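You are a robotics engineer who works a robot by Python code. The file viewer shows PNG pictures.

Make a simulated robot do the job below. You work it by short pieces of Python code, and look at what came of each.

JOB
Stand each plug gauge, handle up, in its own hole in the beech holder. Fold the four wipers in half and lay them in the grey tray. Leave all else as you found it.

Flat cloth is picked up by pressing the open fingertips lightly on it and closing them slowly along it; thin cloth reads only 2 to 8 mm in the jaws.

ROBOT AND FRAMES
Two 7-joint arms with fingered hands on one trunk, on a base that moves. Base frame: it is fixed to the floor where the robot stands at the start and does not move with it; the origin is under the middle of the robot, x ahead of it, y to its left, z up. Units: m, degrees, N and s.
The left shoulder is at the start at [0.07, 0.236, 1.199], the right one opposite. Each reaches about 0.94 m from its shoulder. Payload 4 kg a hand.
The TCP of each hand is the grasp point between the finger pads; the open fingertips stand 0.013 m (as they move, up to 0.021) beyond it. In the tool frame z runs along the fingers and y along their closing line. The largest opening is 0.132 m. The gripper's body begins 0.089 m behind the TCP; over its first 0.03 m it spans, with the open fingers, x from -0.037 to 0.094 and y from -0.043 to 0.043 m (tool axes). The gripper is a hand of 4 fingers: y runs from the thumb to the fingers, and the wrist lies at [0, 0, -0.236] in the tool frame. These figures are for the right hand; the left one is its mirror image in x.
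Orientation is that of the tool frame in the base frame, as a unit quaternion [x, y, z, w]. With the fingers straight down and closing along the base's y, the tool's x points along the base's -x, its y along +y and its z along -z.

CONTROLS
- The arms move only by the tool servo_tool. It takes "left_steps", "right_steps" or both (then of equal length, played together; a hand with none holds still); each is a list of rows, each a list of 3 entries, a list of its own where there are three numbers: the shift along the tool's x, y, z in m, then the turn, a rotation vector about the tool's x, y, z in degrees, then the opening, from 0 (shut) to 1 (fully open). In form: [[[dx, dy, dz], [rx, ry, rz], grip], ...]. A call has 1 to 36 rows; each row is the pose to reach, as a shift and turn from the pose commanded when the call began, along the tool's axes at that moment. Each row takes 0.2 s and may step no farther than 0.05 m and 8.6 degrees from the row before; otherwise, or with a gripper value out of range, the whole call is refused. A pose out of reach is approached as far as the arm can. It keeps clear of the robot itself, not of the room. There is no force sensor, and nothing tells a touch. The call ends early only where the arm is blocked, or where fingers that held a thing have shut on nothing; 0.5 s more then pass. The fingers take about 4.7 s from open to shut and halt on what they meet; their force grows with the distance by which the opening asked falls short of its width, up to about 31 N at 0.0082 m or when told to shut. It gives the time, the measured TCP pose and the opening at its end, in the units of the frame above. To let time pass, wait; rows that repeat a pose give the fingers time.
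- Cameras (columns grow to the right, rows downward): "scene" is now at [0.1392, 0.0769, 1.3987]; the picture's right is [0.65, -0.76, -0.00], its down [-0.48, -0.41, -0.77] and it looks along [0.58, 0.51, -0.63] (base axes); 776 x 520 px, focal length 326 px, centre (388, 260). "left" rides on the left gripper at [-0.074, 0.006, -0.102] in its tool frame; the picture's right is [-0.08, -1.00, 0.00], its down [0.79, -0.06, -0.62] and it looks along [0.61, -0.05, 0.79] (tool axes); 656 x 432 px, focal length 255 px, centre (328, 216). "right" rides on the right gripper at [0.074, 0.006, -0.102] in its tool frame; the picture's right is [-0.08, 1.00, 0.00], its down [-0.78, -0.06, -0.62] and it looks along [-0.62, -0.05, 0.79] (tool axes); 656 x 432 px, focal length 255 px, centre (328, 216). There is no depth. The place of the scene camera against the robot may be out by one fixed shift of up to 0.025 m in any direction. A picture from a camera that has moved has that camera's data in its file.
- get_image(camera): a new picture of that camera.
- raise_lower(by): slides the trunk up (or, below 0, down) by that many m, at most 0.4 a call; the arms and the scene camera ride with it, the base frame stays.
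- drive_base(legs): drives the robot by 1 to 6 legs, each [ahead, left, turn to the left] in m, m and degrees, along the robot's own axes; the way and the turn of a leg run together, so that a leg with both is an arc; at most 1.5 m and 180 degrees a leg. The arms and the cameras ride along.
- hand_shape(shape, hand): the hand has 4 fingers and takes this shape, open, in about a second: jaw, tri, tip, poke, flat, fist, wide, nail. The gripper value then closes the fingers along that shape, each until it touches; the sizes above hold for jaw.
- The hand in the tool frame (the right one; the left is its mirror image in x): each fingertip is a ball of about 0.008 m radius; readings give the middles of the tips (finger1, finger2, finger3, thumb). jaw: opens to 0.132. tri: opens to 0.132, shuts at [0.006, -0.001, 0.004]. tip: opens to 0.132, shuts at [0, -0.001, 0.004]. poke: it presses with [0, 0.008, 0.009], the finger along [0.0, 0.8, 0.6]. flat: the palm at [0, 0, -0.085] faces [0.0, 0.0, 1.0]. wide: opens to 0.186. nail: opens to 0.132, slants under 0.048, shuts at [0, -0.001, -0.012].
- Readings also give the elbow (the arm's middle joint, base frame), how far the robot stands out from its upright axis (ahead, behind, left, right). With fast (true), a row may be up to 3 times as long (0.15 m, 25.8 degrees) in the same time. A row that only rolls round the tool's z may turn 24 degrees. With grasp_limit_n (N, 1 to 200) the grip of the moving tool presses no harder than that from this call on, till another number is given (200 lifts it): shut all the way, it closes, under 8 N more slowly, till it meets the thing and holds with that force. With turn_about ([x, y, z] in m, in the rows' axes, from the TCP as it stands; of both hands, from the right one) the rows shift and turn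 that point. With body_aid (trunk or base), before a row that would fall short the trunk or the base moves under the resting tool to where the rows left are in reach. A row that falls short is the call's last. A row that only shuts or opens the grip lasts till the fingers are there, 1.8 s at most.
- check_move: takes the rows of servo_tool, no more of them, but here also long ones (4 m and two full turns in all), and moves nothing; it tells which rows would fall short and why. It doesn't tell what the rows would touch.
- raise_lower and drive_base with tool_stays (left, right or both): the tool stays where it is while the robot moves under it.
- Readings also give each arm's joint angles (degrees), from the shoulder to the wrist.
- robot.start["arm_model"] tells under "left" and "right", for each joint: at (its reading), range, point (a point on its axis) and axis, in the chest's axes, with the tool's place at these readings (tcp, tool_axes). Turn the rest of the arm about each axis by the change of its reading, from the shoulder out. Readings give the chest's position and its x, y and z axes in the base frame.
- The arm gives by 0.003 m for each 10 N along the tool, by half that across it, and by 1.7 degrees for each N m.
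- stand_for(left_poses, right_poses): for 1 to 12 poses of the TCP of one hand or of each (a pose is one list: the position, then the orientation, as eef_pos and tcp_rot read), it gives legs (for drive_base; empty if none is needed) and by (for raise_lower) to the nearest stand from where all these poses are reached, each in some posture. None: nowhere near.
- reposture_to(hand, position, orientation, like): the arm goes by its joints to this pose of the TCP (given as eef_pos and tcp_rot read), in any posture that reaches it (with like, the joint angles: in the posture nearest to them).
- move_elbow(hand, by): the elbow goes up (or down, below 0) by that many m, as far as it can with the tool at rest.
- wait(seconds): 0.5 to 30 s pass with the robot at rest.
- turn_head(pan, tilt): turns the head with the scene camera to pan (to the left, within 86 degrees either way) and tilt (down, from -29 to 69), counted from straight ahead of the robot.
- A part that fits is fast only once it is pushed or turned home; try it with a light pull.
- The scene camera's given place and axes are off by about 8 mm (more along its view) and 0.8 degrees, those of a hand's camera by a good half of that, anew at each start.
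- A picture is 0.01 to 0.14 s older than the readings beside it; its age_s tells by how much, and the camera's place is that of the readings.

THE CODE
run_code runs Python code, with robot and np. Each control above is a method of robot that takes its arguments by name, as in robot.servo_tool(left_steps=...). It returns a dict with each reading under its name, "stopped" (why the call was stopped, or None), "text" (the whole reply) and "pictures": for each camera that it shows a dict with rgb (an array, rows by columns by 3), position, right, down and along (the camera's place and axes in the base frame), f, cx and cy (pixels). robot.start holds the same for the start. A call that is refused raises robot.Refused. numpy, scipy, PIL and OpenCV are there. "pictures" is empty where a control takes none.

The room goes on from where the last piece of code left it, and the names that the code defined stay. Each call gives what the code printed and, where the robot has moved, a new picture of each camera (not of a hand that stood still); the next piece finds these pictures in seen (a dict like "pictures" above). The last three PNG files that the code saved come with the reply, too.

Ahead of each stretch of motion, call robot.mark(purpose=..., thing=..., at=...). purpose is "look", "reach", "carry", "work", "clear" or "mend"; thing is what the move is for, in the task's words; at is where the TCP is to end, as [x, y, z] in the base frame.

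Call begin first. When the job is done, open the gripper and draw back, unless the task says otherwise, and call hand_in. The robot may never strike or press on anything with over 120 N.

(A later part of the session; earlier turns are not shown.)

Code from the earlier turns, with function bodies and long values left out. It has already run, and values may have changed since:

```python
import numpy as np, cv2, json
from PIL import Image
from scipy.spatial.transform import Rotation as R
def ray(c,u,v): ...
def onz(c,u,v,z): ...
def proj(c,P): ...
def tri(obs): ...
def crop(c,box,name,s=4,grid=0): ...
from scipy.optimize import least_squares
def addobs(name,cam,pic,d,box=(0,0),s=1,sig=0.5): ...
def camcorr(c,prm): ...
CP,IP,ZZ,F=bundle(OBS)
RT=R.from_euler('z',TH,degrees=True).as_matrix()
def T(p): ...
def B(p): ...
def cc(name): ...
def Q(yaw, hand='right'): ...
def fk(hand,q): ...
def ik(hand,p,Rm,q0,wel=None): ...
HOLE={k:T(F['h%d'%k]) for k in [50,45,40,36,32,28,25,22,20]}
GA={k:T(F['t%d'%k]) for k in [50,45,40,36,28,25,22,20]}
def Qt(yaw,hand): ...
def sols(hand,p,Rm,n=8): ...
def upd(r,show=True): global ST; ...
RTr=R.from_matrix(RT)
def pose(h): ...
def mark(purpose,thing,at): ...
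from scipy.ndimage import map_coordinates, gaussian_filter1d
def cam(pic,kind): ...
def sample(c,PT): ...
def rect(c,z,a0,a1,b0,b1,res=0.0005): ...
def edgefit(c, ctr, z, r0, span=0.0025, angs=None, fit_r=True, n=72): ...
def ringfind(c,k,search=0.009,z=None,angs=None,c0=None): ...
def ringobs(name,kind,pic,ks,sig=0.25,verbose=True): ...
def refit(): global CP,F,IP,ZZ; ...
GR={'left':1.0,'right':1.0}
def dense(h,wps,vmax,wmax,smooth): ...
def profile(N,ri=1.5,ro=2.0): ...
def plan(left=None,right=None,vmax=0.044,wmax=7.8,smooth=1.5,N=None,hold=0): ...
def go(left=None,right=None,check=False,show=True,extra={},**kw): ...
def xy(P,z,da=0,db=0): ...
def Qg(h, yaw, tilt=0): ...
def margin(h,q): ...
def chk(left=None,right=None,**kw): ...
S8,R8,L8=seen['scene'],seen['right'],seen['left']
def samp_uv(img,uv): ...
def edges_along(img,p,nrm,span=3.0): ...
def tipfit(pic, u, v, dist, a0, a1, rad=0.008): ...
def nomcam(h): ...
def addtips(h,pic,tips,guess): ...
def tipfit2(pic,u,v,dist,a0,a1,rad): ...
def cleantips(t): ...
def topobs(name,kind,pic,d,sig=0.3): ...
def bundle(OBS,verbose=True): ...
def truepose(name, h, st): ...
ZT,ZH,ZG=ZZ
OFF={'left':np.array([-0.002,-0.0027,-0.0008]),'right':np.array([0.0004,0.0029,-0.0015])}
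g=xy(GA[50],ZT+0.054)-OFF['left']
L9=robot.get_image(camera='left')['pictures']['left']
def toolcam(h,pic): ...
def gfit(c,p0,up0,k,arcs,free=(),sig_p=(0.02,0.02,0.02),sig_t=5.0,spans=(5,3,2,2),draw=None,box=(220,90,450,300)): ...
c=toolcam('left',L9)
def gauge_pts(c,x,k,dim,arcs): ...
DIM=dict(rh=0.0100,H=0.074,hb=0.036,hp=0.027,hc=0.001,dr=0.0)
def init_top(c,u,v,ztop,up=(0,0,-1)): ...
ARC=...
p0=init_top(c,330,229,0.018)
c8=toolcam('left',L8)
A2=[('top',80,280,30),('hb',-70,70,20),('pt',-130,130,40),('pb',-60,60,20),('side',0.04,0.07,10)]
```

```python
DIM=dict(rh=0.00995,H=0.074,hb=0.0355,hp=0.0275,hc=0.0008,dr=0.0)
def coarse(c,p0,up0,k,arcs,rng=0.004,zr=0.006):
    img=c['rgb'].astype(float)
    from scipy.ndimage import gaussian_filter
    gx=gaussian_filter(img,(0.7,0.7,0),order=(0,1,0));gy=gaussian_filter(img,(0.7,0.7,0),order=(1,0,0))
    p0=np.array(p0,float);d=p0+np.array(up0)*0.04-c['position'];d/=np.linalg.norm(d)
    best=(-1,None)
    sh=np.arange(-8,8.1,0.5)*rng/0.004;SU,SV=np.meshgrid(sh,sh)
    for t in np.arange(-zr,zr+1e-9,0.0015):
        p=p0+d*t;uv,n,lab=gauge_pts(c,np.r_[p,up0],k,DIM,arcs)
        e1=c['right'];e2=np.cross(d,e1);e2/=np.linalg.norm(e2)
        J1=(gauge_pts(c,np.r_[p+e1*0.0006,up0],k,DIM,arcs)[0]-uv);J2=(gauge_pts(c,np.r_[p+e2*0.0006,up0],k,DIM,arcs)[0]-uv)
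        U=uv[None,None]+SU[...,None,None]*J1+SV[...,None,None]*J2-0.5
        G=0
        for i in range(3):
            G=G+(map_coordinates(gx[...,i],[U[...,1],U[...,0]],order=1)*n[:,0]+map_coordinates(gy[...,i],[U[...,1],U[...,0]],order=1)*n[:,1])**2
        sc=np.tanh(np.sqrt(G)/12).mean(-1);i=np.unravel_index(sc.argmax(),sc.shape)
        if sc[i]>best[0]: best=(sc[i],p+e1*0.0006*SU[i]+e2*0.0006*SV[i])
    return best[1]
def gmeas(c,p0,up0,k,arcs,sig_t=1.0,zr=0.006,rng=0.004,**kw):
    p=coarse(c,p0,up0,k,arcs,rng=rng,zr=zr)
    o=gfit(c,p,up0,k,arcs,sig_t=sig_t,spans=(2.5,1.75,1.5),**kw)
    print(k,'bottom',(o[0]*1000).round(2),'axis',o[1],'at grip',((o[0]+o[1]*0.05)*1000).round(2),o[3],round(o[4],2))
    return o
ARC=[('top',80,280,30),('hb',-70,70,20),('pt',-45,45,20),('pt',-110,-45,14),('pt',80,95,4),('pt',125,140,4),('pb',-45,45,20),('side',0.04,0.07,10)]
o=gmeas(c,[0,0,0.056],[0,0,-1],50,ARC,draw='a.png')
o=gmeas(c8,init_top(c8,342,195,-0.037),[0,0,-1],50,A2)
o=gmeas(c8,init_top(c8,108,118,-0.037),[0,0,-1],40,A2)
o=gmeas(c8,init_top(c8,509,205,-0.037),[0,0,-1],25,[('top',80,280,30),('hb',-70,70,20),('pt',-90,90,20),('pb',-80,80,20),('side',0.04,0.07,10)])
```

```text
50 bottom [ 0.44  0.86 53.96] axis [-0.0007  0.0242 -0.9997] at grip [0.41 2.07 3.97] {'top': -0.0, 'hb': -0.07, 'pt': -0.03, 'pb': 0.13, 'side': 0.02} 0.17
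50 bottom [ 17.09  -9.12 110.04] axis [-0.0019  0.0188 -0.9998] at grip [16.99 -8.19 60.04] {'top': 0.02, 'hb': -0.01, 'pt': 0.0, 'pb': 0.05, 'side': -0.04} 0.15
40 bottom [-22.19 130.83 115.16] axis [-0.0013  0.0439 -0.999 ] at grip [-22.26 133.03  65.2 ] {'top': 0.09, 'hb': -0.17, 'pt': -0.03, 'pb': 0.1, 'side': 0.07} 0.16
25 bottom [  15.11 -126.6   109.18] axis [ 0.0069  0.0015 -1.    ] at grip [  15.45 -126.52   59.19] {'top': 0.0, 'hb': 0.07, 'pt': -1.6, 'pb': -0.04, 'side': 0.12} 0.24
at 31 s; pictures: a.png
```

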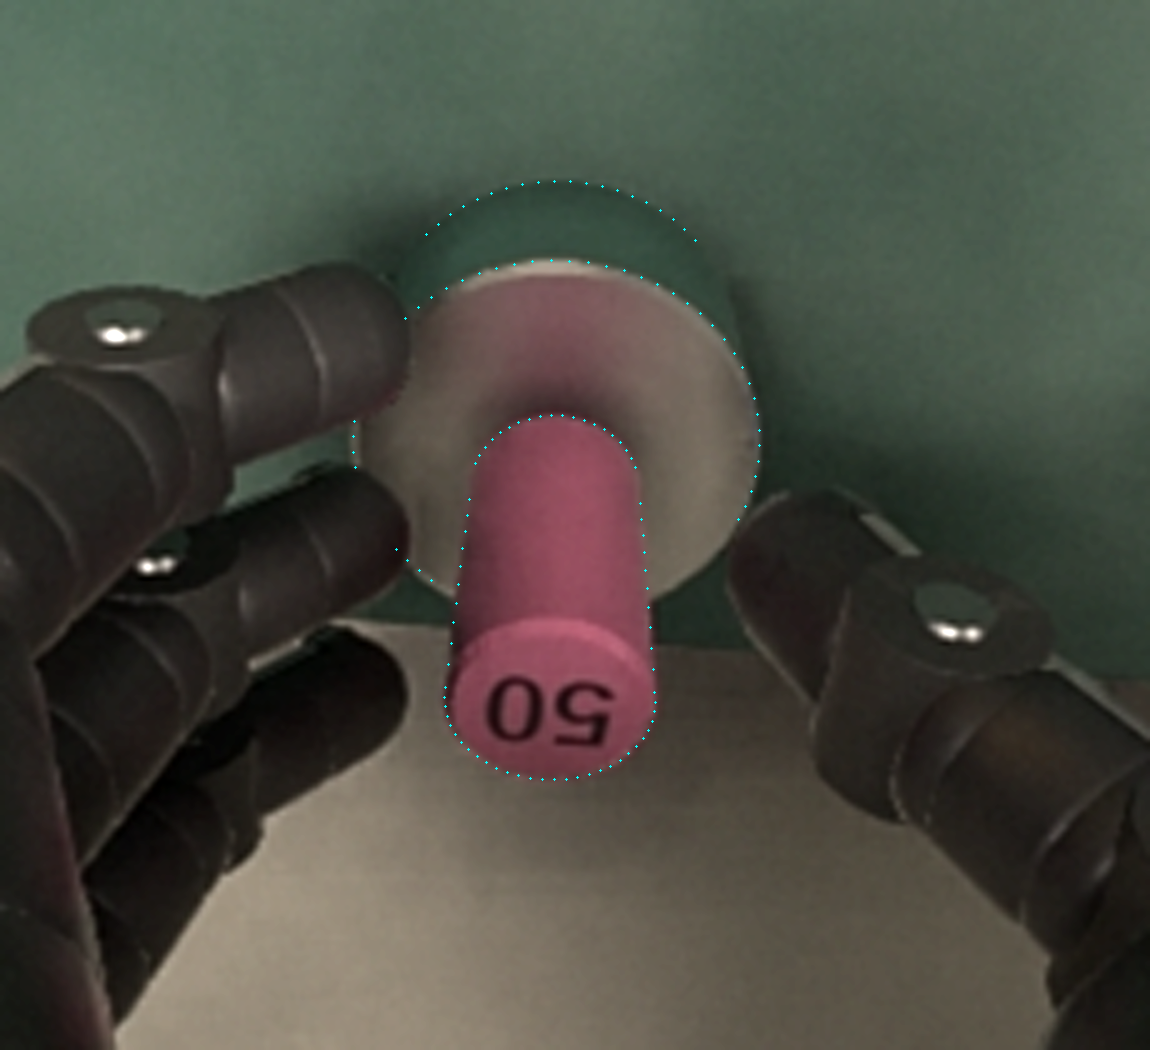

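```python
def close(h,d=(0,0,0),gap=0.010,lim=22,show=True):
    g=gap/.132;d=[float(x) for x in d]
    r=robot.servo_tool(**{h+'_steps':[[d,[0,0,0],min(GR[h],0.030/.132)],[d,[0,0,0],g],[d,[0,0,0],g]]},grasp_limit_n=lim);GR[h]=g
    return upd(r,show)
mark('reach','plug gauge 50',g)
r=close('left',[0,0.0018,0]);print(r['left_fingertips'])
L10=robot.get_image(camera='left')['pictures']['left']
ARH=[('top',80,280,30),('hb',-50,50,16),('pt',-20,10,8),('pt',-75,-25,14),('pb',-45,25,20),('side',0.056,0.07,6)]
o=gmeas(toolcam('left',L10),[0,0,0.054],[0,0.02,-1],50,ARH,draw='a.png')
```

```text
t 33.0 stopped None base [-0.0579  0.8304] 0.59 chest z 1.4397
  left [0.5955 1.0392 0.9193] yaw,tilts [0.1 0.1 0.2] gap 0.0115 elbow [0.342 1.117 1.341] [74.7, 12.4, -104.2, 37.4, -67.5, 4.0, 27.3]
  right [0.0739 0.6276 0.9712] yaw,tilts [-22.9  27.9  11.3] gap 0.0546 elbow [0.214 0.321 1.367] [74.3, 57.5, -124.1, 137.2, -58.8, -9.6, 91.5]
[[-0.023, 0.0047, 0.0024], [-0.0006, 0.0202, 0.0057], [0.0235, 0.0057, 0.0019], [-0.0006, -0.0126, 0.0023]]
50 bottom [ 0.33  3.14 53.77] axis [-0.0019  0.0413 -0.9991] at grip [0.23 5.21 3.81] {'top': 0.13, 'hb': 0.67, 'pt': -0.47, 'pb': 0.39, 'side': -0.09} 0.53
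at 33 s; pictures: scene, left, a.png
```

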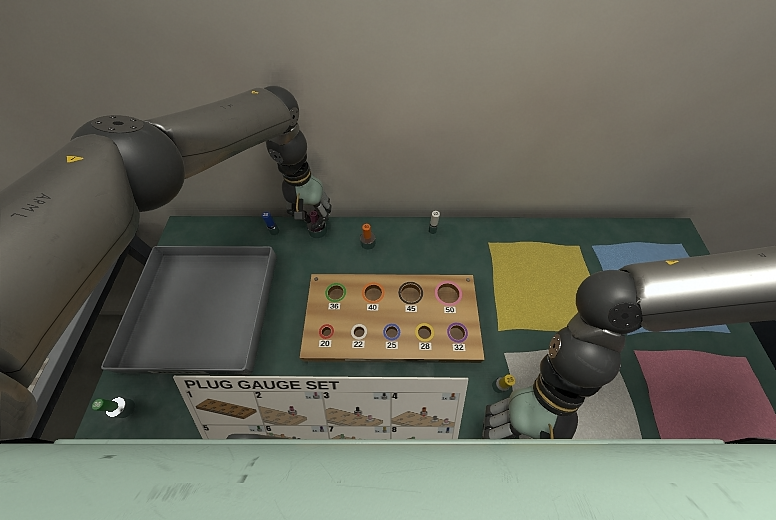

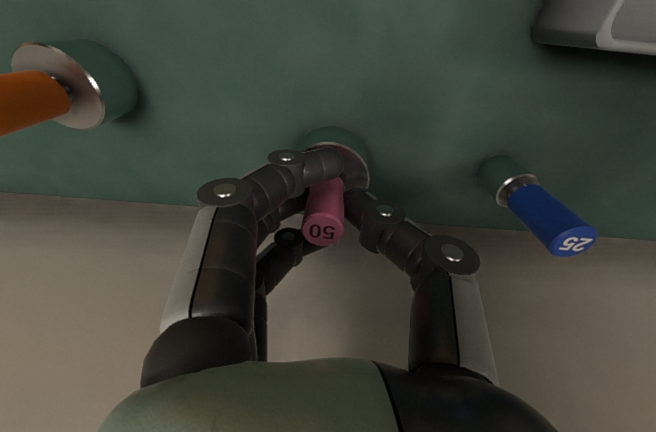

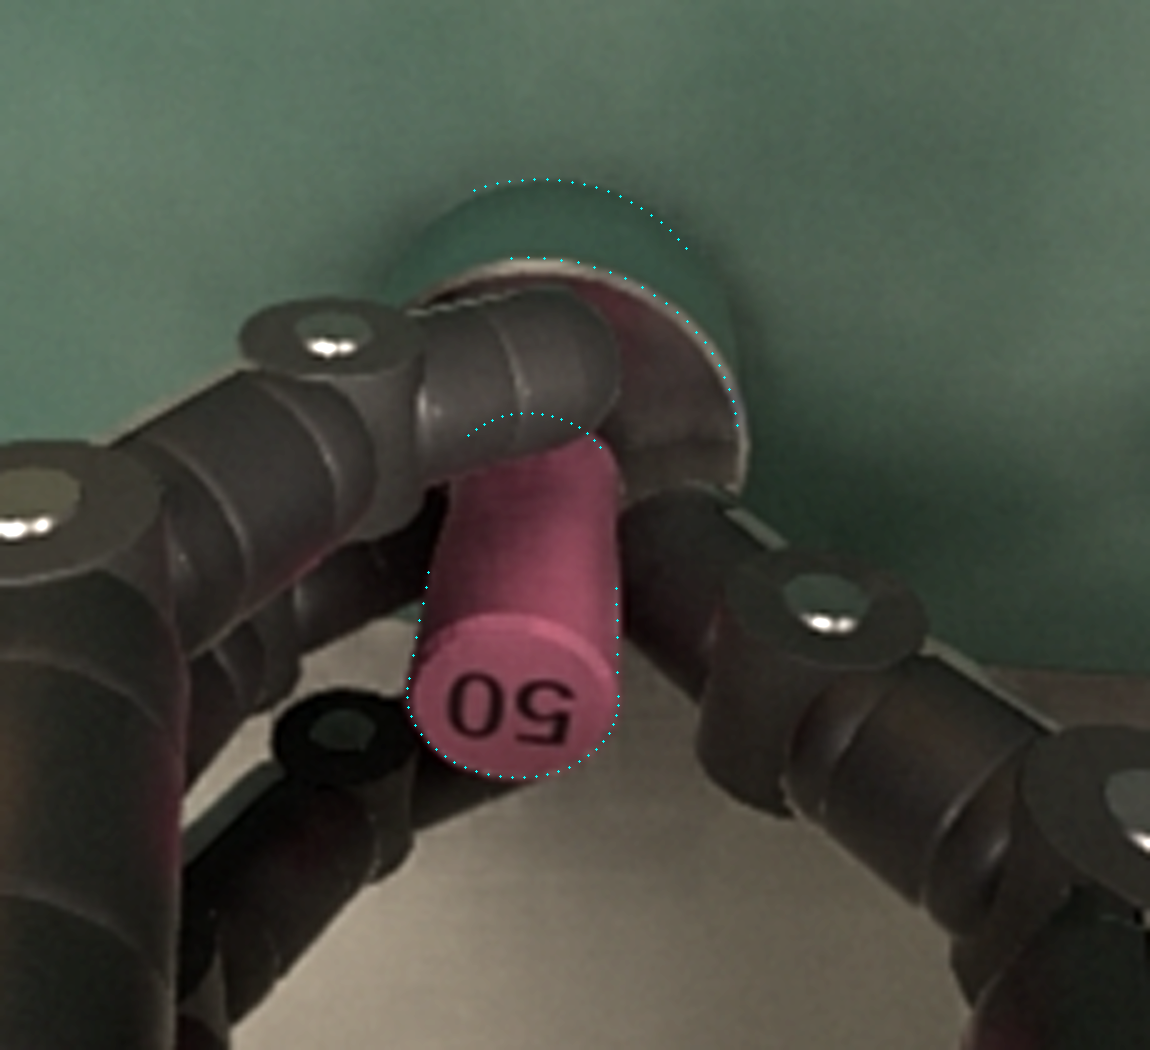

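```python
p,Rm=pose('left')
hov=xy(HOLE[50],ZH+0.054+0.012,0,0.003)-OFF['left']
W=[(p+[-0.004,0,0.045],Qt(0,'left'),None,0.03),([0.50,0.98,1.0],None,None),([0.41,0.76,0.99],None,None),(hov,None,None,0.03)]
chk(W)
mark('carry','plug gauge 50',hov)
r=go(W);print(r['left_fingertips'])
L11=robot.get_image(camera='left')['pictures']['left']
crop(L11,(200,60,470,300),'a.png',s=5,grid=20)
```

```text
rows 14 every row is in reach
t 36.9 stopped None base [-0.0579  0.8304] 0.59 chest z 1.4387
  left [0.398  0.7043 0.9597] yaw,tilts [ 0.1  0.  -0. ] gap 0.0098 elbow [0.337 0.966 1.369] [79.7, -12.8, -108.9, 68.7, -70.8, -3.6, 82.0]
  right [0.074  0.6273 0.971 ] yaw,tilts [-22.9  27.9  11.3] gap 0.0546 elbow [0.215 0.321 1.366] [74.4, 57.4, -124.0, 137.3, -58.9, -9.5, 91.8]
[[-0.0229, 0.0122, 0.0056], [-0.0006, 0.0114, 0.0058], [0.0232, 0.0139, 0.0047], [0.0001, -0.0139, 0.0041]]
at 37 s; pictures: scene, left, a.png
```

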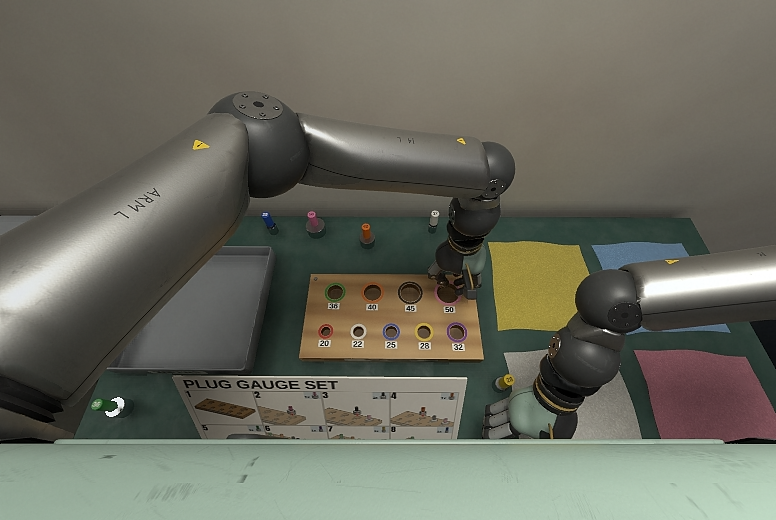

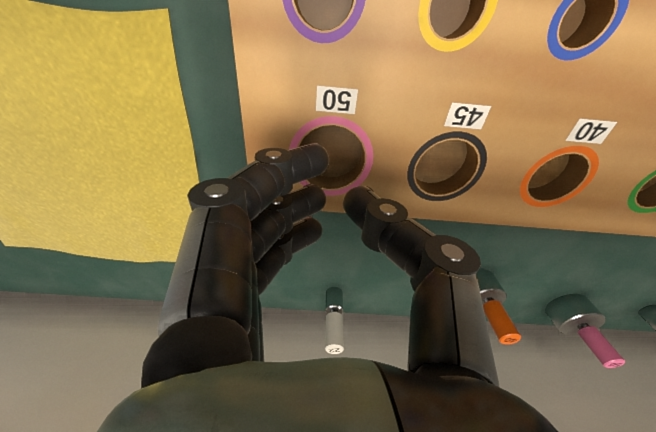

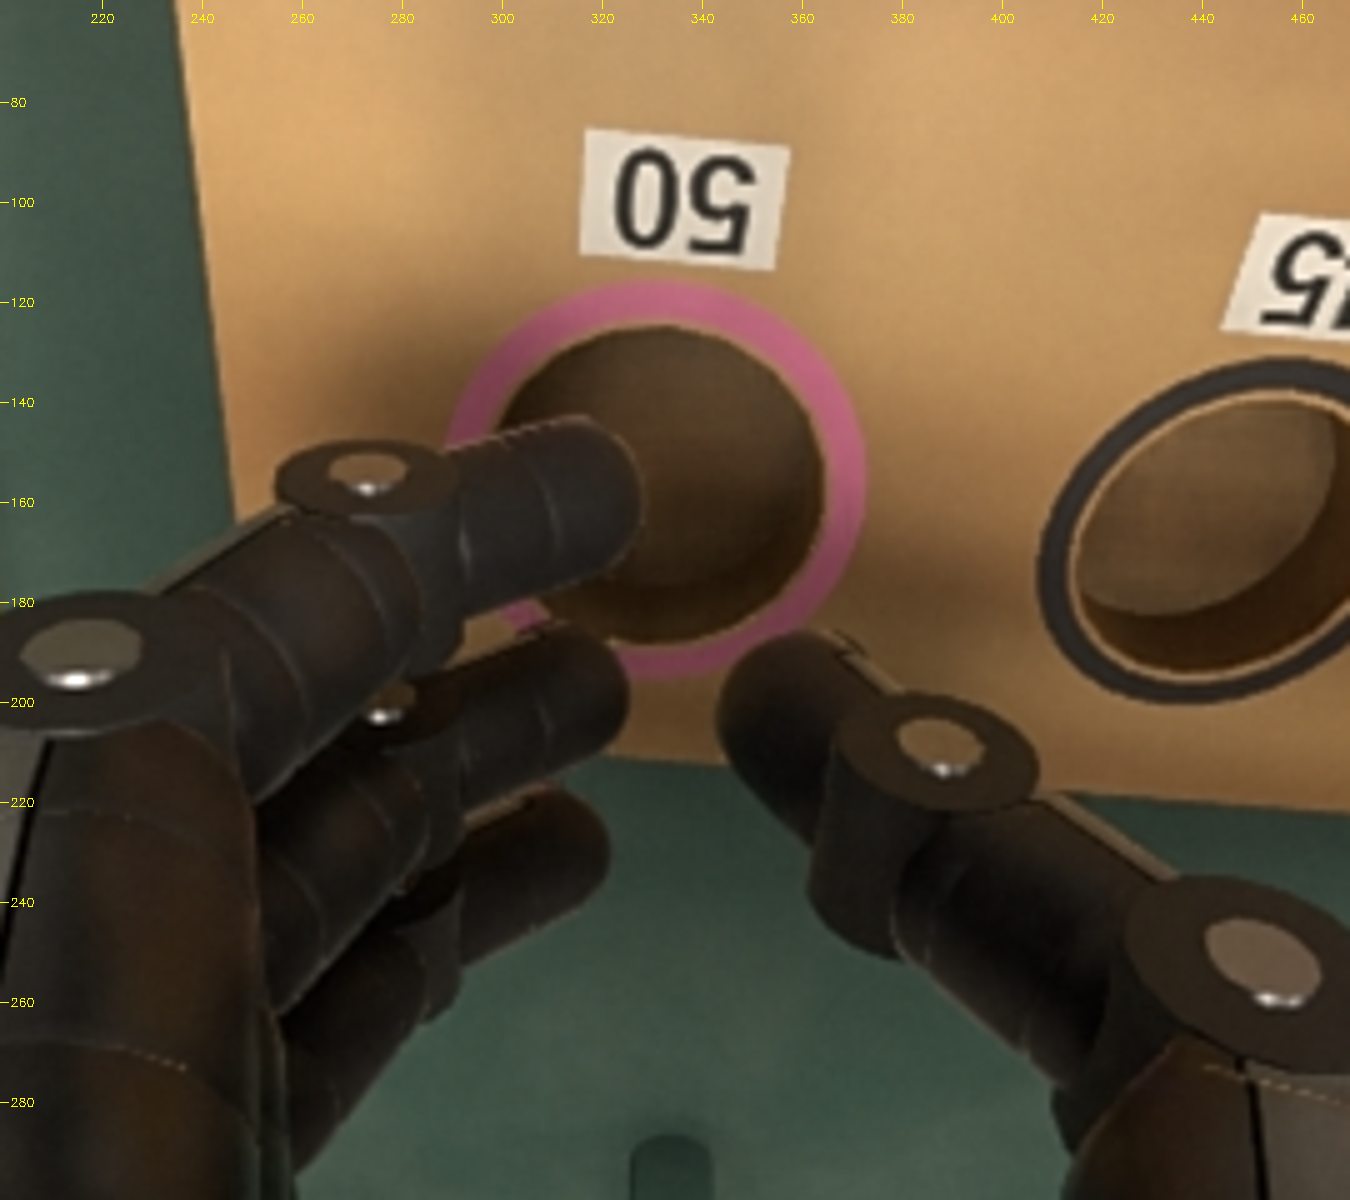

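```python
S11=seen['scene']
def holder_pose(h,pic,st,vis,draw=None,c0=None):
    # camera pose in the base frame from the painted rings; vis: {k: (a0,a1) or None}
    c=cam(pic,h) if c0 is None else c0
    Rm=np.stack([c['right'],c['down'],c['along']],1)
    def pts(cx,k,rr,angs):
        th=np.radians(angs);P=np.stack([HOLE[k][0]+rr*np.cos(th),HOLE[k][1]+rr*np.sin(th),np.full(len(th),ZH)],1)
        Tn=np.stack([-np.sin(th),np.cos(th),0*th],1);uv=proj(cx,B(P));t=proj(cx,B(P+Tn*1e-4))-uv;t/=np.linalg.norm(t,axis=1)[:,None]
        return uv,np.stack([t[:,1],-t[:,0]],1)
    A={k:(np.arange(0,360,8) if v is None else np.concatenate([np.arange(a,b,6) for a,b in np.reshape(v,(-1,2))])) for k,v in vis.items()}
    def allpts(cx,dr):
        o=[pts(cx,k,k/2000+RING+dr,A[k]) for k in vis];return np.concatenate([x[0] for x in o]),np.concatenate([x[1] for x in o])
    # coarse: shift in the table plane, matching ring colour against wood
    best=(-1e9,None);img=pic['rgb'].astype(float);H_,W_=img.shape[:2]
    img=cv2.GaussianBlur(img,(0,0),0.8)
    for dz in (-0.004,0,0.004):
      for da in np.arange(-0.009,0.0091,0.0015):
        for db in np.arange(-0.009,0.0091,0.0015):
            y=np.r_[0,0,0,Rm.T@RT@[da,db,dz]];cx=camcorr(c,y)
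            ui=allpts(cx,-0.002)[0];uo=allpts(cx,0.002)[0];u2=allpts(cx,0.005)[0]
            ok=((ui>2)&(ui<[W_-2,H_-2])&(u2>2)&(u2<[W_-2,H_-2])).all(1)
            gv=lambda u:img[u[ok,1].astype(int),u[ok,0].astype(int)]
            sc=(np.minimum(np.linalg.norm(gv(ui)-gv(uo),axis=1),40)-np.minimum(np.linalg.norm(gv(u2)-gv(uo),axis=1),40)).mean()
            if sc>best[0]: best=(sc,y)
    y=np.r_[best[1],0]
    for sp in (3,2,1.5,1.5):
        uv,n=allpts(camcorr(c,y[:6]),y[6]);ins=((uv>4)&(uv<[W_-4,H_-4])).all(1)
        e,ok,g=edges_along(pic['rgb'],uv,n,sp);w=ok*ins*np.clip(g/5,0,1)
        def f(y):
            u2,n2=allpts(camcorr(c,y[:6]),y[6]);return np.r_[((u2-e)*n2).sum(1)*w/0.3,y[:3]/np.radians(1.0),y[3:6]/0.008,y[6]/0.0001]
        s=least_squares(f,y,loss='soft_l1',x_scale=0.001);y=s.x
    cx=camcorr(c,y[:6]);uv,n=allpts(cx,y[6]);res=((uv-e)*n).sum(1)[w>0]
    nc=camcorr(nomcam(h),CP[h]);Rw=np.stack([cx['right'],cx['down'],cx['along']],1);Rn=np.stack([nc['right'],nc['down'],nc['along']],1)
    Rt=Rw@Rn.T;p=T(cx['position']-Rt@nc['position']);Rq=RTr.inv()*R.from_matrix(Rt)
    p0=T(st[h+'_eef_pos']);R0=RTr.inv()*R.from_quat(st[h+'_tcp_rot'])
    print('holder fit: n',len(res),'med',np.median(np.abs(res)).round(2),'dr',round(y[6]*1000,2),'true-told',((p-p0)*1000).round(1),np.degrees((Rq*R0.inv()).as_rotvec()).round(2))
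    if draw:
        im=cv2.resize(pic['rgb'],None,fx=2,fy=2,interpolation=cv2.INTER_CUBIC)
        for q in uv[w>0]: cv2.circle(im,(int(q[0]*2),int(q[1]*2)),1,(0,255,255),-1)
        Image.fromarray(im).save(draw)
    return p,Rq,cx
RING=0.006
pT,RTt,cx=holder_pose('left',L11,ST,{50:(60,230),45:None,40:None,32:None,28:None,25:None,36:None},draw='a.png')
for k in [50,45,40,28,25]: print(k,'hole',edgefit(cx,HOLE[k],ZH,k/2000+0.0004,span=0.0008,angs=np.arange(-60,230,5) if k==50 else None))
for k,uv in [(50,(612,361)),(22,(334,349)),(40,(512,339))]:
    e=edgefit(cx,T(onz(cx,*uv,ZG)),ZG,0.0098,span=0.003);print(k,(e[0]-GA[k][:2])*1000,e[1:])
for S in [S8,S11]:
    c=cam(S,'scene');e=edgefit(c,GA[50],ZG,0.0098,span=0.004);print((e[0]-GA[50][:2])*1000,e[1:])
Image.fromarray(rect(cx,ZH,0.35,0.44,0.65,0.93,0.0002)).save('b.png')
```

```text
holder fit: n 207 med 0.14 dr 0.48 true-told [-5.4 -2.3  0. ] [-1.24  0.72  0.13]
50 hole (array([0.3964, 0.6997]), np.float64(0.02536072681874602), 54, 0.00011726093911314066)
45 hole (array([0.3963, 0.7877]), np.float64(0.022763927600920005), 72, 6.327330160807096e-05)
40 hole (array([0.3963, 0.8757]), np.float64(0.020262515235115425), 72, 8.210533379219079e-05)
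28 hole (array([0.3023, 0.7595]), np.float64(0.014342964239541397), 39, 4.519247735126214e-05)
25 hole (array([0.3023, 0.8314]), np.float64(0.012831810989993656), 49, 4.994831266814763e-05)
50 [-8.7781 -8.2346] (np.float64(0.010257407085994267), 57, 0.000494868447679658)
22 [ 2.074  -0.3784] (np.float64(0.010652195098416162), 72, 0.00027386598165040753)
40 [1.0461 0.6614] (np.float64(0.010343401750317824), 68, 0.00022944533144700786)
[-2.48   -0.0623] (np.float64(0.008448874562840563), 65, 0.00022950552024245292)
[-3.6064 -0.2227] (np.float64(0.00823926754059157), 66, 0.00034454460944722057)
at 37 s; pictures: a.png, b.png
```

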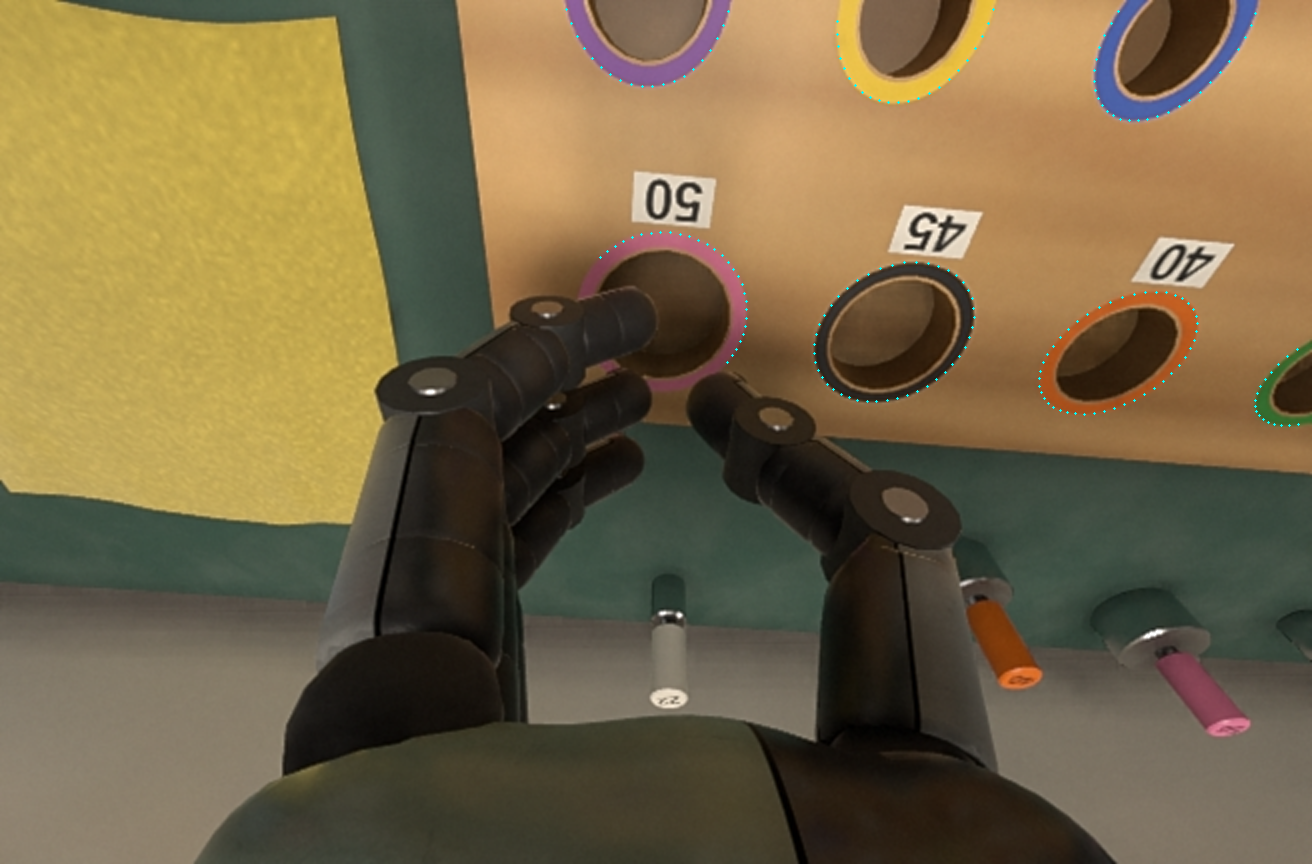

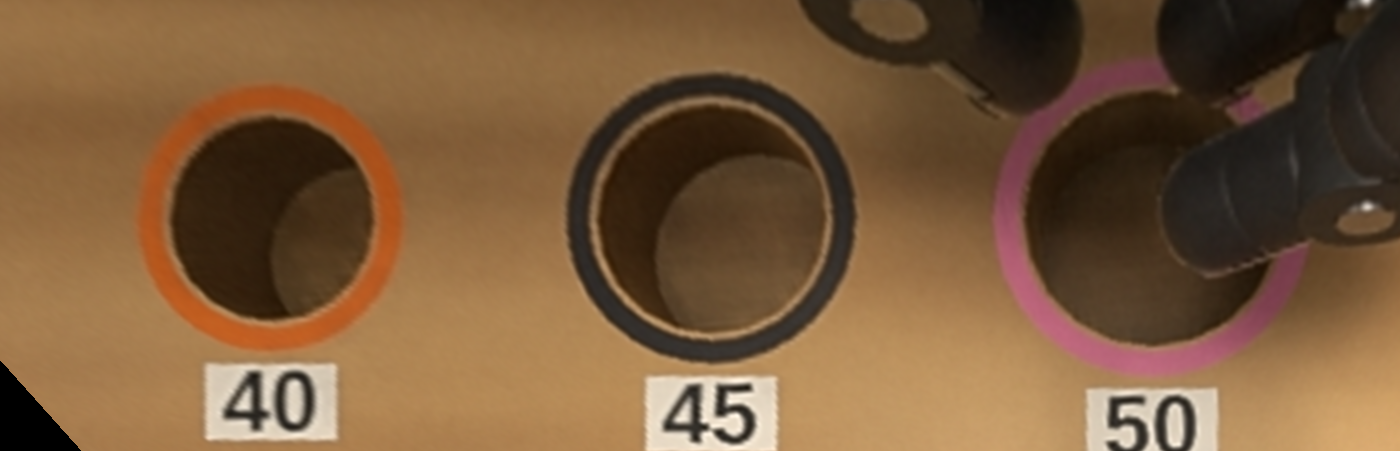

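```python
RING=0.0065
OFFg=np.array([-0.002,-0.0027,-0.0008])
pre=xy(GA[50],0.962,-0.001,0)-OFFg
mark('mend','plug gauge 50',pre)
r=robot.hand_shape(shape='tip',hand='left');upd(r);GR['left']=1.0
print(r['left_fingertips'])
W=[([0.44,0.80,0.99],None,0.8),([0.55,1.0,0.99],None,0.48),(pre,Qt(0,'left'),0.05/.132,0.03)]
chk(W)
```

```text
t 37.8 stopped None base [-0.0579  0.8304] 0.59 chest z 1.4387
  left [0.3979 0.7042 0.9597] yaw,tilts [-0.   0.  -0.1] gap 0.1318 elbow [0.337 0.966 1.369] [79.7, -12.8, -108.9, 68.7, -70.7, -3.7, 82.1]
  right [0.074  0.6273 0.971 ] yaw,tilts [-22.7  28.   11.2] gap 0.0546 elbow [0.215 0.321 1.366] [74.4, 57.4, -124.0, 137.3, -58.9, -9.5, 91.8]
[[-0.0231, 0.0941, -0.0048], [0.0005, 0.0726, 0.0058], [0.0231, 0.1001, -0.0099], [0.0, -0.0717, 0.0056]]
rows 13 every row is in reach
at 38 s; pictures: scene, left
```

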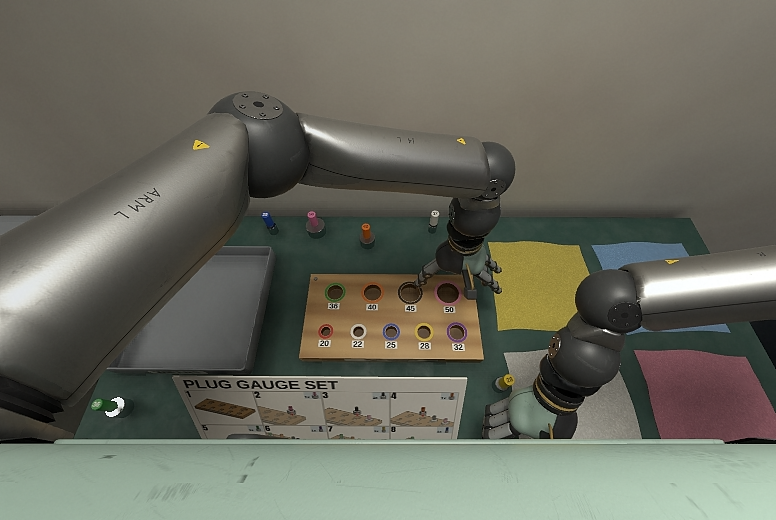

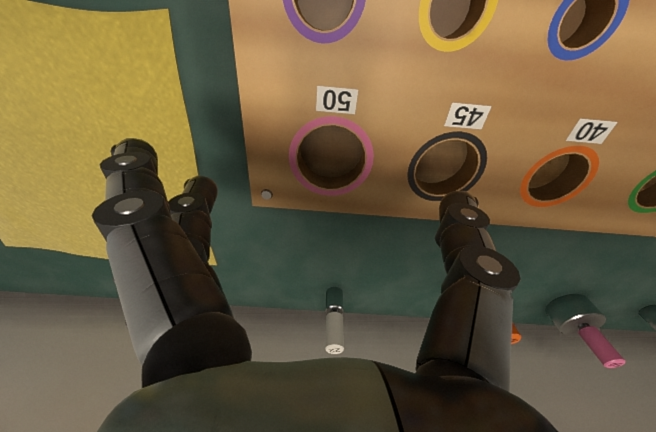

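```python
g=np.array([0.5947,1.0370,0.9175])
W=[([0.44,0.80,0.99],None,0.8),([0.56,1.01,0.99],None,0.45),(g+[0,0,0.045],Qt(0,'left'),0.045/.132),(g,None,0.038/.132,0.025)]
mark('mend','plug gauge 50',g)
r=go(W);print(r['left_fingertips'])
L12=robot.get_image(camera='left')['pictures']['left']
ARG=[('top',80,280,30),('hb',-70,70,20),('pt',-95,85,36),('pb',-55,55,20),('side',0.04,0.07,10)]
o=gmeas(toolcam('left',L12),[0,0,0.054],[0,0.02,-1],50,ARG,draw='a.png')
```

```text
t 41.3 stopped None base [-0.0579  0.8304] 0.59 chest z 1.4389
  left [0.5946 1.0377 0.9173] yaw,tilts [0.1 0.2 0.1] gap 0.0346 elbow [0.347 1.118 1.361] [79.4, 12.0, -119.6, 43.5, -59.7, 14.6, 37.7]
  right [0.0739 0.6276 0.9711] yaw,tilts [-22.7  28.   11.2] gap 0.0546 elbow [0.214 0.321 1.366] [74.4, 57.6, -124.1, 137.3, -58.8, -9.6, 91.6]
[[-0.0229, 0.0986, -0.008], [-0.0007, 0.0186, 0.0031], [0.0231, 0.1001, -0.0099], [0.0005, -0.0261, 0.0023]]
50 bottom [ 0.73 -0.98 52.74] axis [-0.004   0.0215 -0.9998] at grip [0.53 0.09 2.75] {'top': -0.29, 'hb': -0.06, 'pt': 0.04, 'pb': 0.06, 'side': 0.14} 0.2
at 41 s; pictures: scene, left, a.png
```

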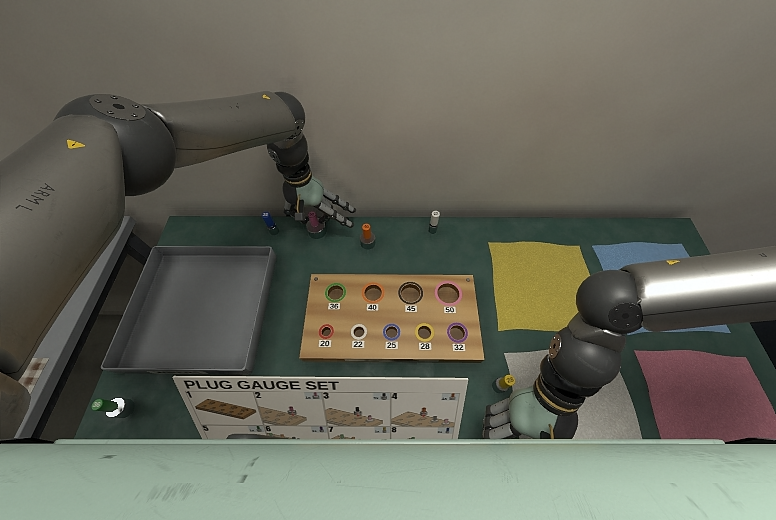

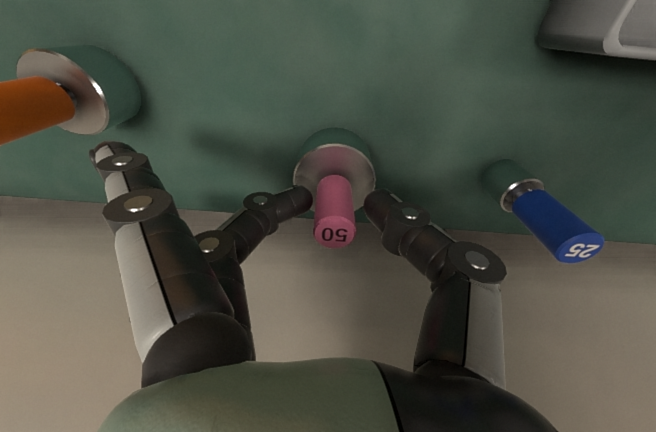

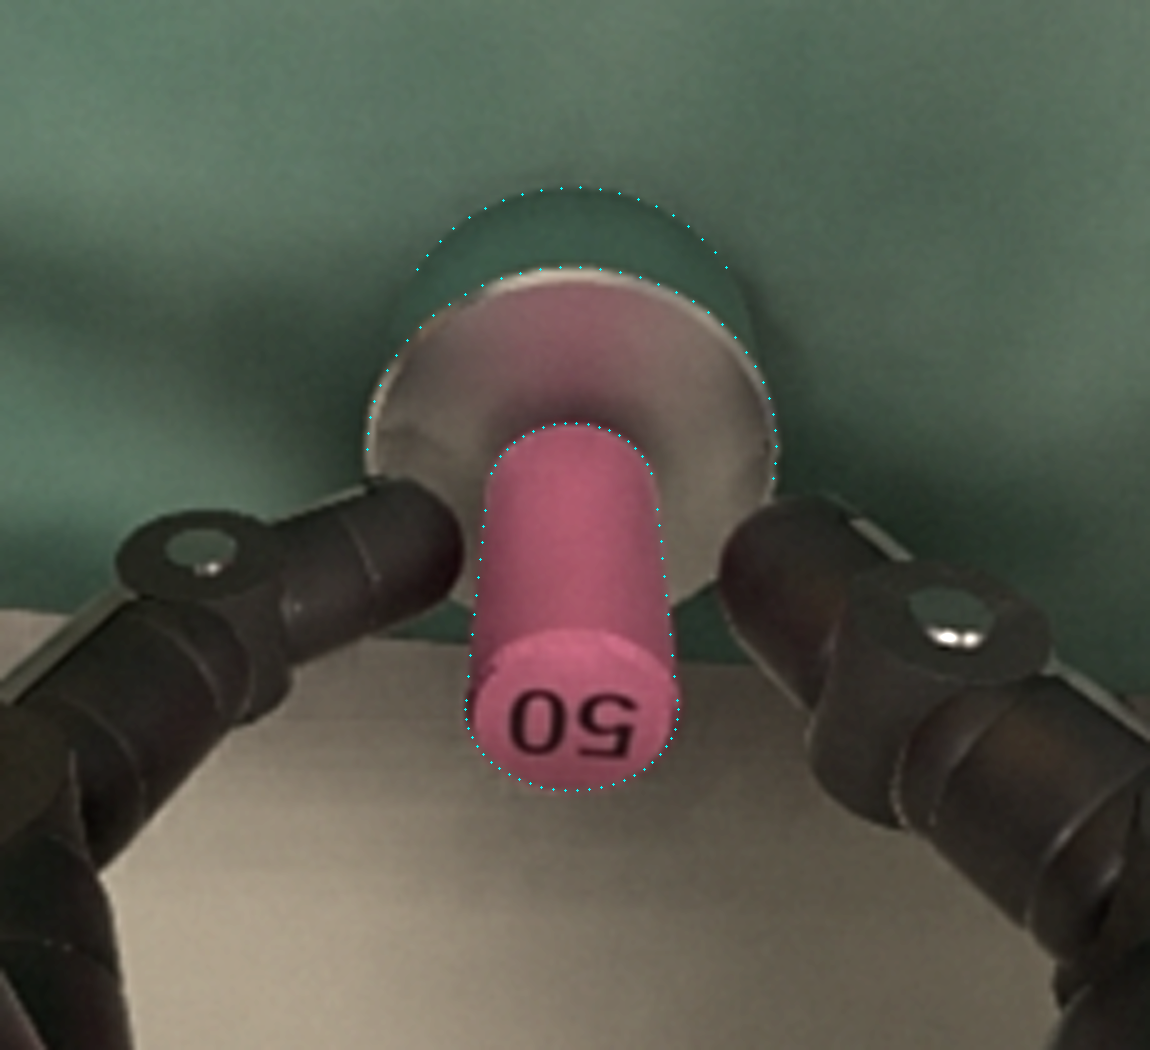

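```python
def close(h,d=(0,0,0),lim=200,lift=None,show=True):
    d=np.array(d,float);z=[0,0,0]
    rows=[[d.tolist(),z,min(GR[h],0.028/.132)],[d.tolist(),z,0.0],[d.tolist(),z,0.0]]
    if lift is not None:
        p,Rm=pose(h)
        for f in lift: rows.append([(d+Rm.inv().apply([0,0,f])).tolist(),z,0.0])
    r=robot.servo_tool(**{h+'_steps':rows},grasp_limit_n=lim);GR[h]=0.0
    upd(r,show);print(r[h+'_fingertips']);return r
mark('mend','plug gauge 50',g+[0,0,0.02])
r=close('left',[0.0004,0.0005,0],lift=[0.003,0.01,0.02])
L13=robot.get_image(camera='left')['pictures']['left']
o=gmeas(toolcam('left',L13),[0,0,0.054],[0,0.02,-1],50,ARG,sig_t=3,draw='a.png')
```

```text
t 44.6 stopped None base [-0.0579  0.8304] 0.59 chest z 1.4388
  left [0.5944 1.0366 0.937 ] yaw,tilts [0.1 0.1 0. ] gap 0.0162 elbow [0.348 1.129 1.375] [81.7, 13.9, -118.1, 47.7, -61.5, 13.3, 38.7]
  right [0.0739 0.6278 0.9711] yaw,tilts [-22.9  27.9  11.3] gap 0.0546 elbow [0.214 0.32  1.366] [74.4, 57.6, -124.1, 137.4, -58.8, -9.6, 91.6]
[[-0.0237, 0.0777, 0.0039], [-0.0002, 0.014, 0.0037], [0.023, 0.084, 0.0023], [-0.0007, -0.0162, 0.0031]]
50 bottom [-1.56 -2.79 52.47] axis [-0.0031  0.0501 -0.9987] at grip [-1.71 -0.29  2.53] {'top': -0.32, 'hb': 0.02, 'pt': -0.0, 'pb': 0.06, 'side': -0.0} 0.21
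at 45 s; pictures: scene, left, a.png
```

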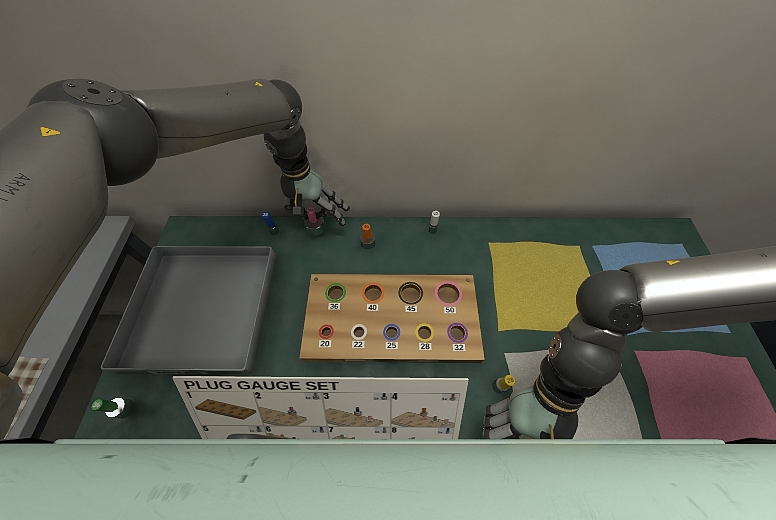

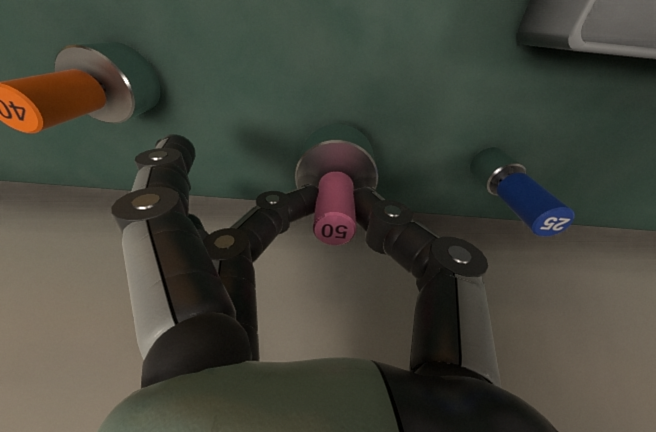

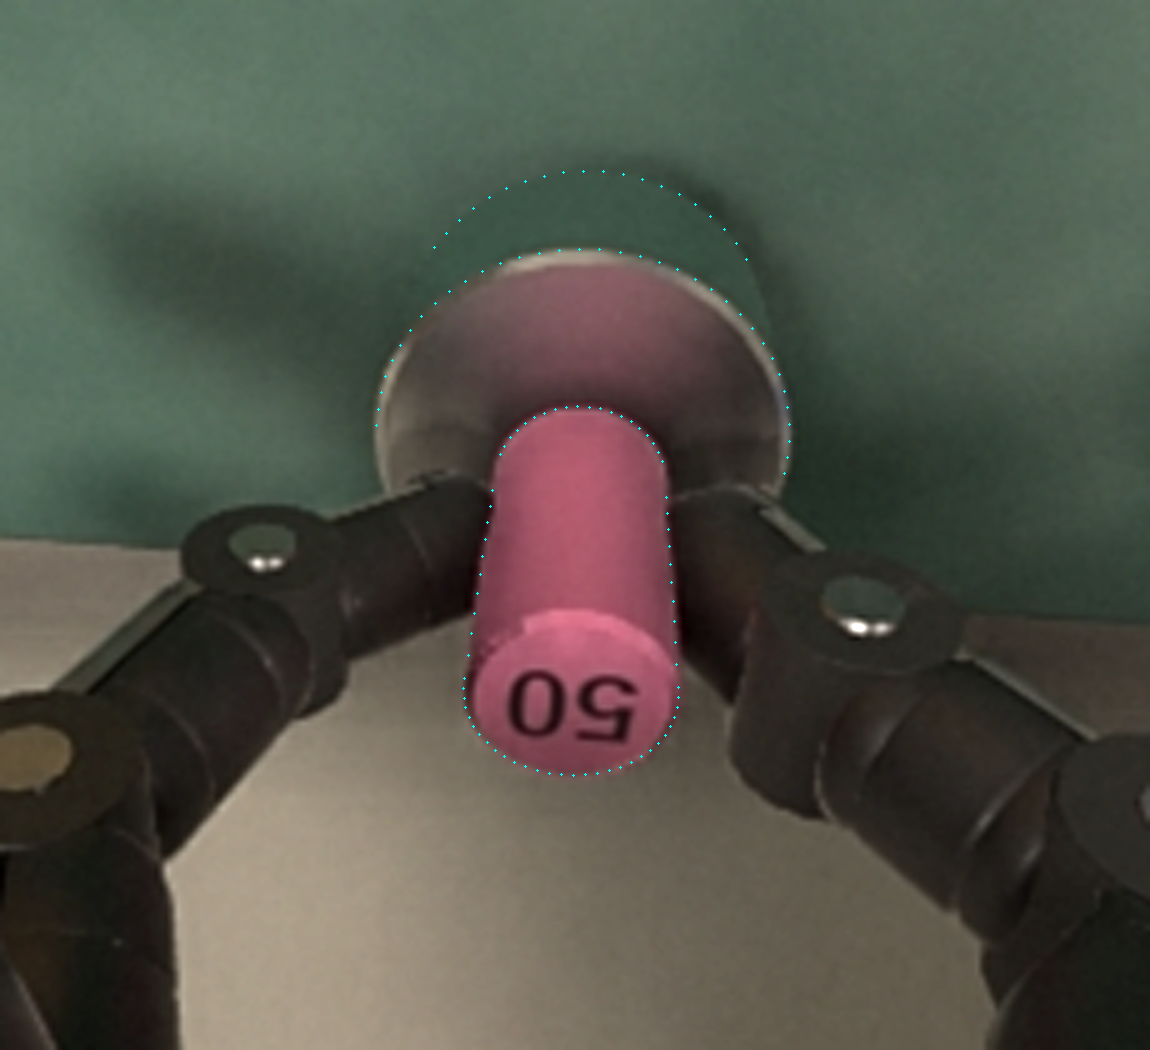

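```python
def align(v,w):
    v=v/np.linalg.norm(v);w=w/np.linalg.norm(w);ax=np.cross(v,w);s=np.linalg.norm(ax)
    return R.from_rotvec(ax/max(s,1e-12)*np.arctan2(s,v@w))
def hover_pose(h,k,o,Rnom,err,height):
    dp,dR=err
    Rtrue=dR*Rnom;Rtrue=align(Rtrue.apply(o[1]),np.array([0,0,1.]))*Rtrue
    ptrue=xy(HOLE[k],ZH+height)-Rtrue.apply(o[0])
    return ptrue-dp,dR.inv()*Rtrue
ERR={'left':(np.array([-0.0054,-0.0023,0.0]),R.from_rotvec(np.radians([-1.24,0.72,0.13])))}
hov,Rh=hover_pose('left',50,o,Qt(0,'left'),ERR['left'],0.007)
print(hov)
p,Rm=pose('left')
W=[(p+[-0.012,0,0.045],None,None,0.035),([0.50,0.98,1.005],None,None),(hov+[0.01,0.05,0.03],Rh,None),(hov,Rh,None,0.025)]
mark('carry','plug gauge 50',hov)
r=go(W,vmax=0.04);print(r['left_fingertips'])
L14=robot.get_image(camera='left')['pictures']['left']
o=gmeas(toolcam('left',L14),o[0],o[1],50,ARG,sig_t=3,draw='a.png')
pT,RTt,cx=holder_pose('left',L14,ST,{50:(110,250),45:None,40:None,32:None,28:None,25:None,36:None},draw='b.png')
print('bottom - hole',((pT+RTt.apply(o[0])-HOLE[50])*1000).round(2),'axis',RTt.apply(o[1]))
```

```text
[0.4035 0.7021 0.9532]
t 48.1 stopped None base [-0.0579  0.8304] 0.59 chest z 1.4385
  left [0.403  0.7025 0.9527] yaw,tilts [-0.3 -0.5 -1.5] gap 0.0162 elbow [0.337 0.971 1.366] [79.2, -11.9, -109.4, 68.9, -68.6, -4.3, 81.0]
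  right [0.074  0.6274 0.9709] yaw,tilts [-22.7  28.   11.2] gap 0.0546 elbow [0.215 0.321 1.366] [74.4, 57.4, -124.0, 137.4, -58.9, -9.5, 91.9]
[[-0.0237, 0.0777, 0.0039], [0.0001, 0.0134, 0.0042], [0.023, 0.084, 0.0023], [-0.0003, -0.0165, 0.0023]]
50 bottom [-1.17 -2.89 53.41] axis [ 0.0009  0.0505 -0.9987] at grip [-1.12 -0.37  3.47] {'top': -0.03, 'hb': 0.04, 'pt': -0.34, 'pb': 0.04, 'side': -0.14} 0.25
holder fit: n 169 med 0.17 dr 0.01 true-told [-5.4 -2.   0.5] [-1.16  0.66  0.11]
bottom - hole [-0.14  0.96  6.09] axis [ 0.0043 -0.0035  1.    ]
at 48 s; pictures: scene, left, a.png, b.png
```

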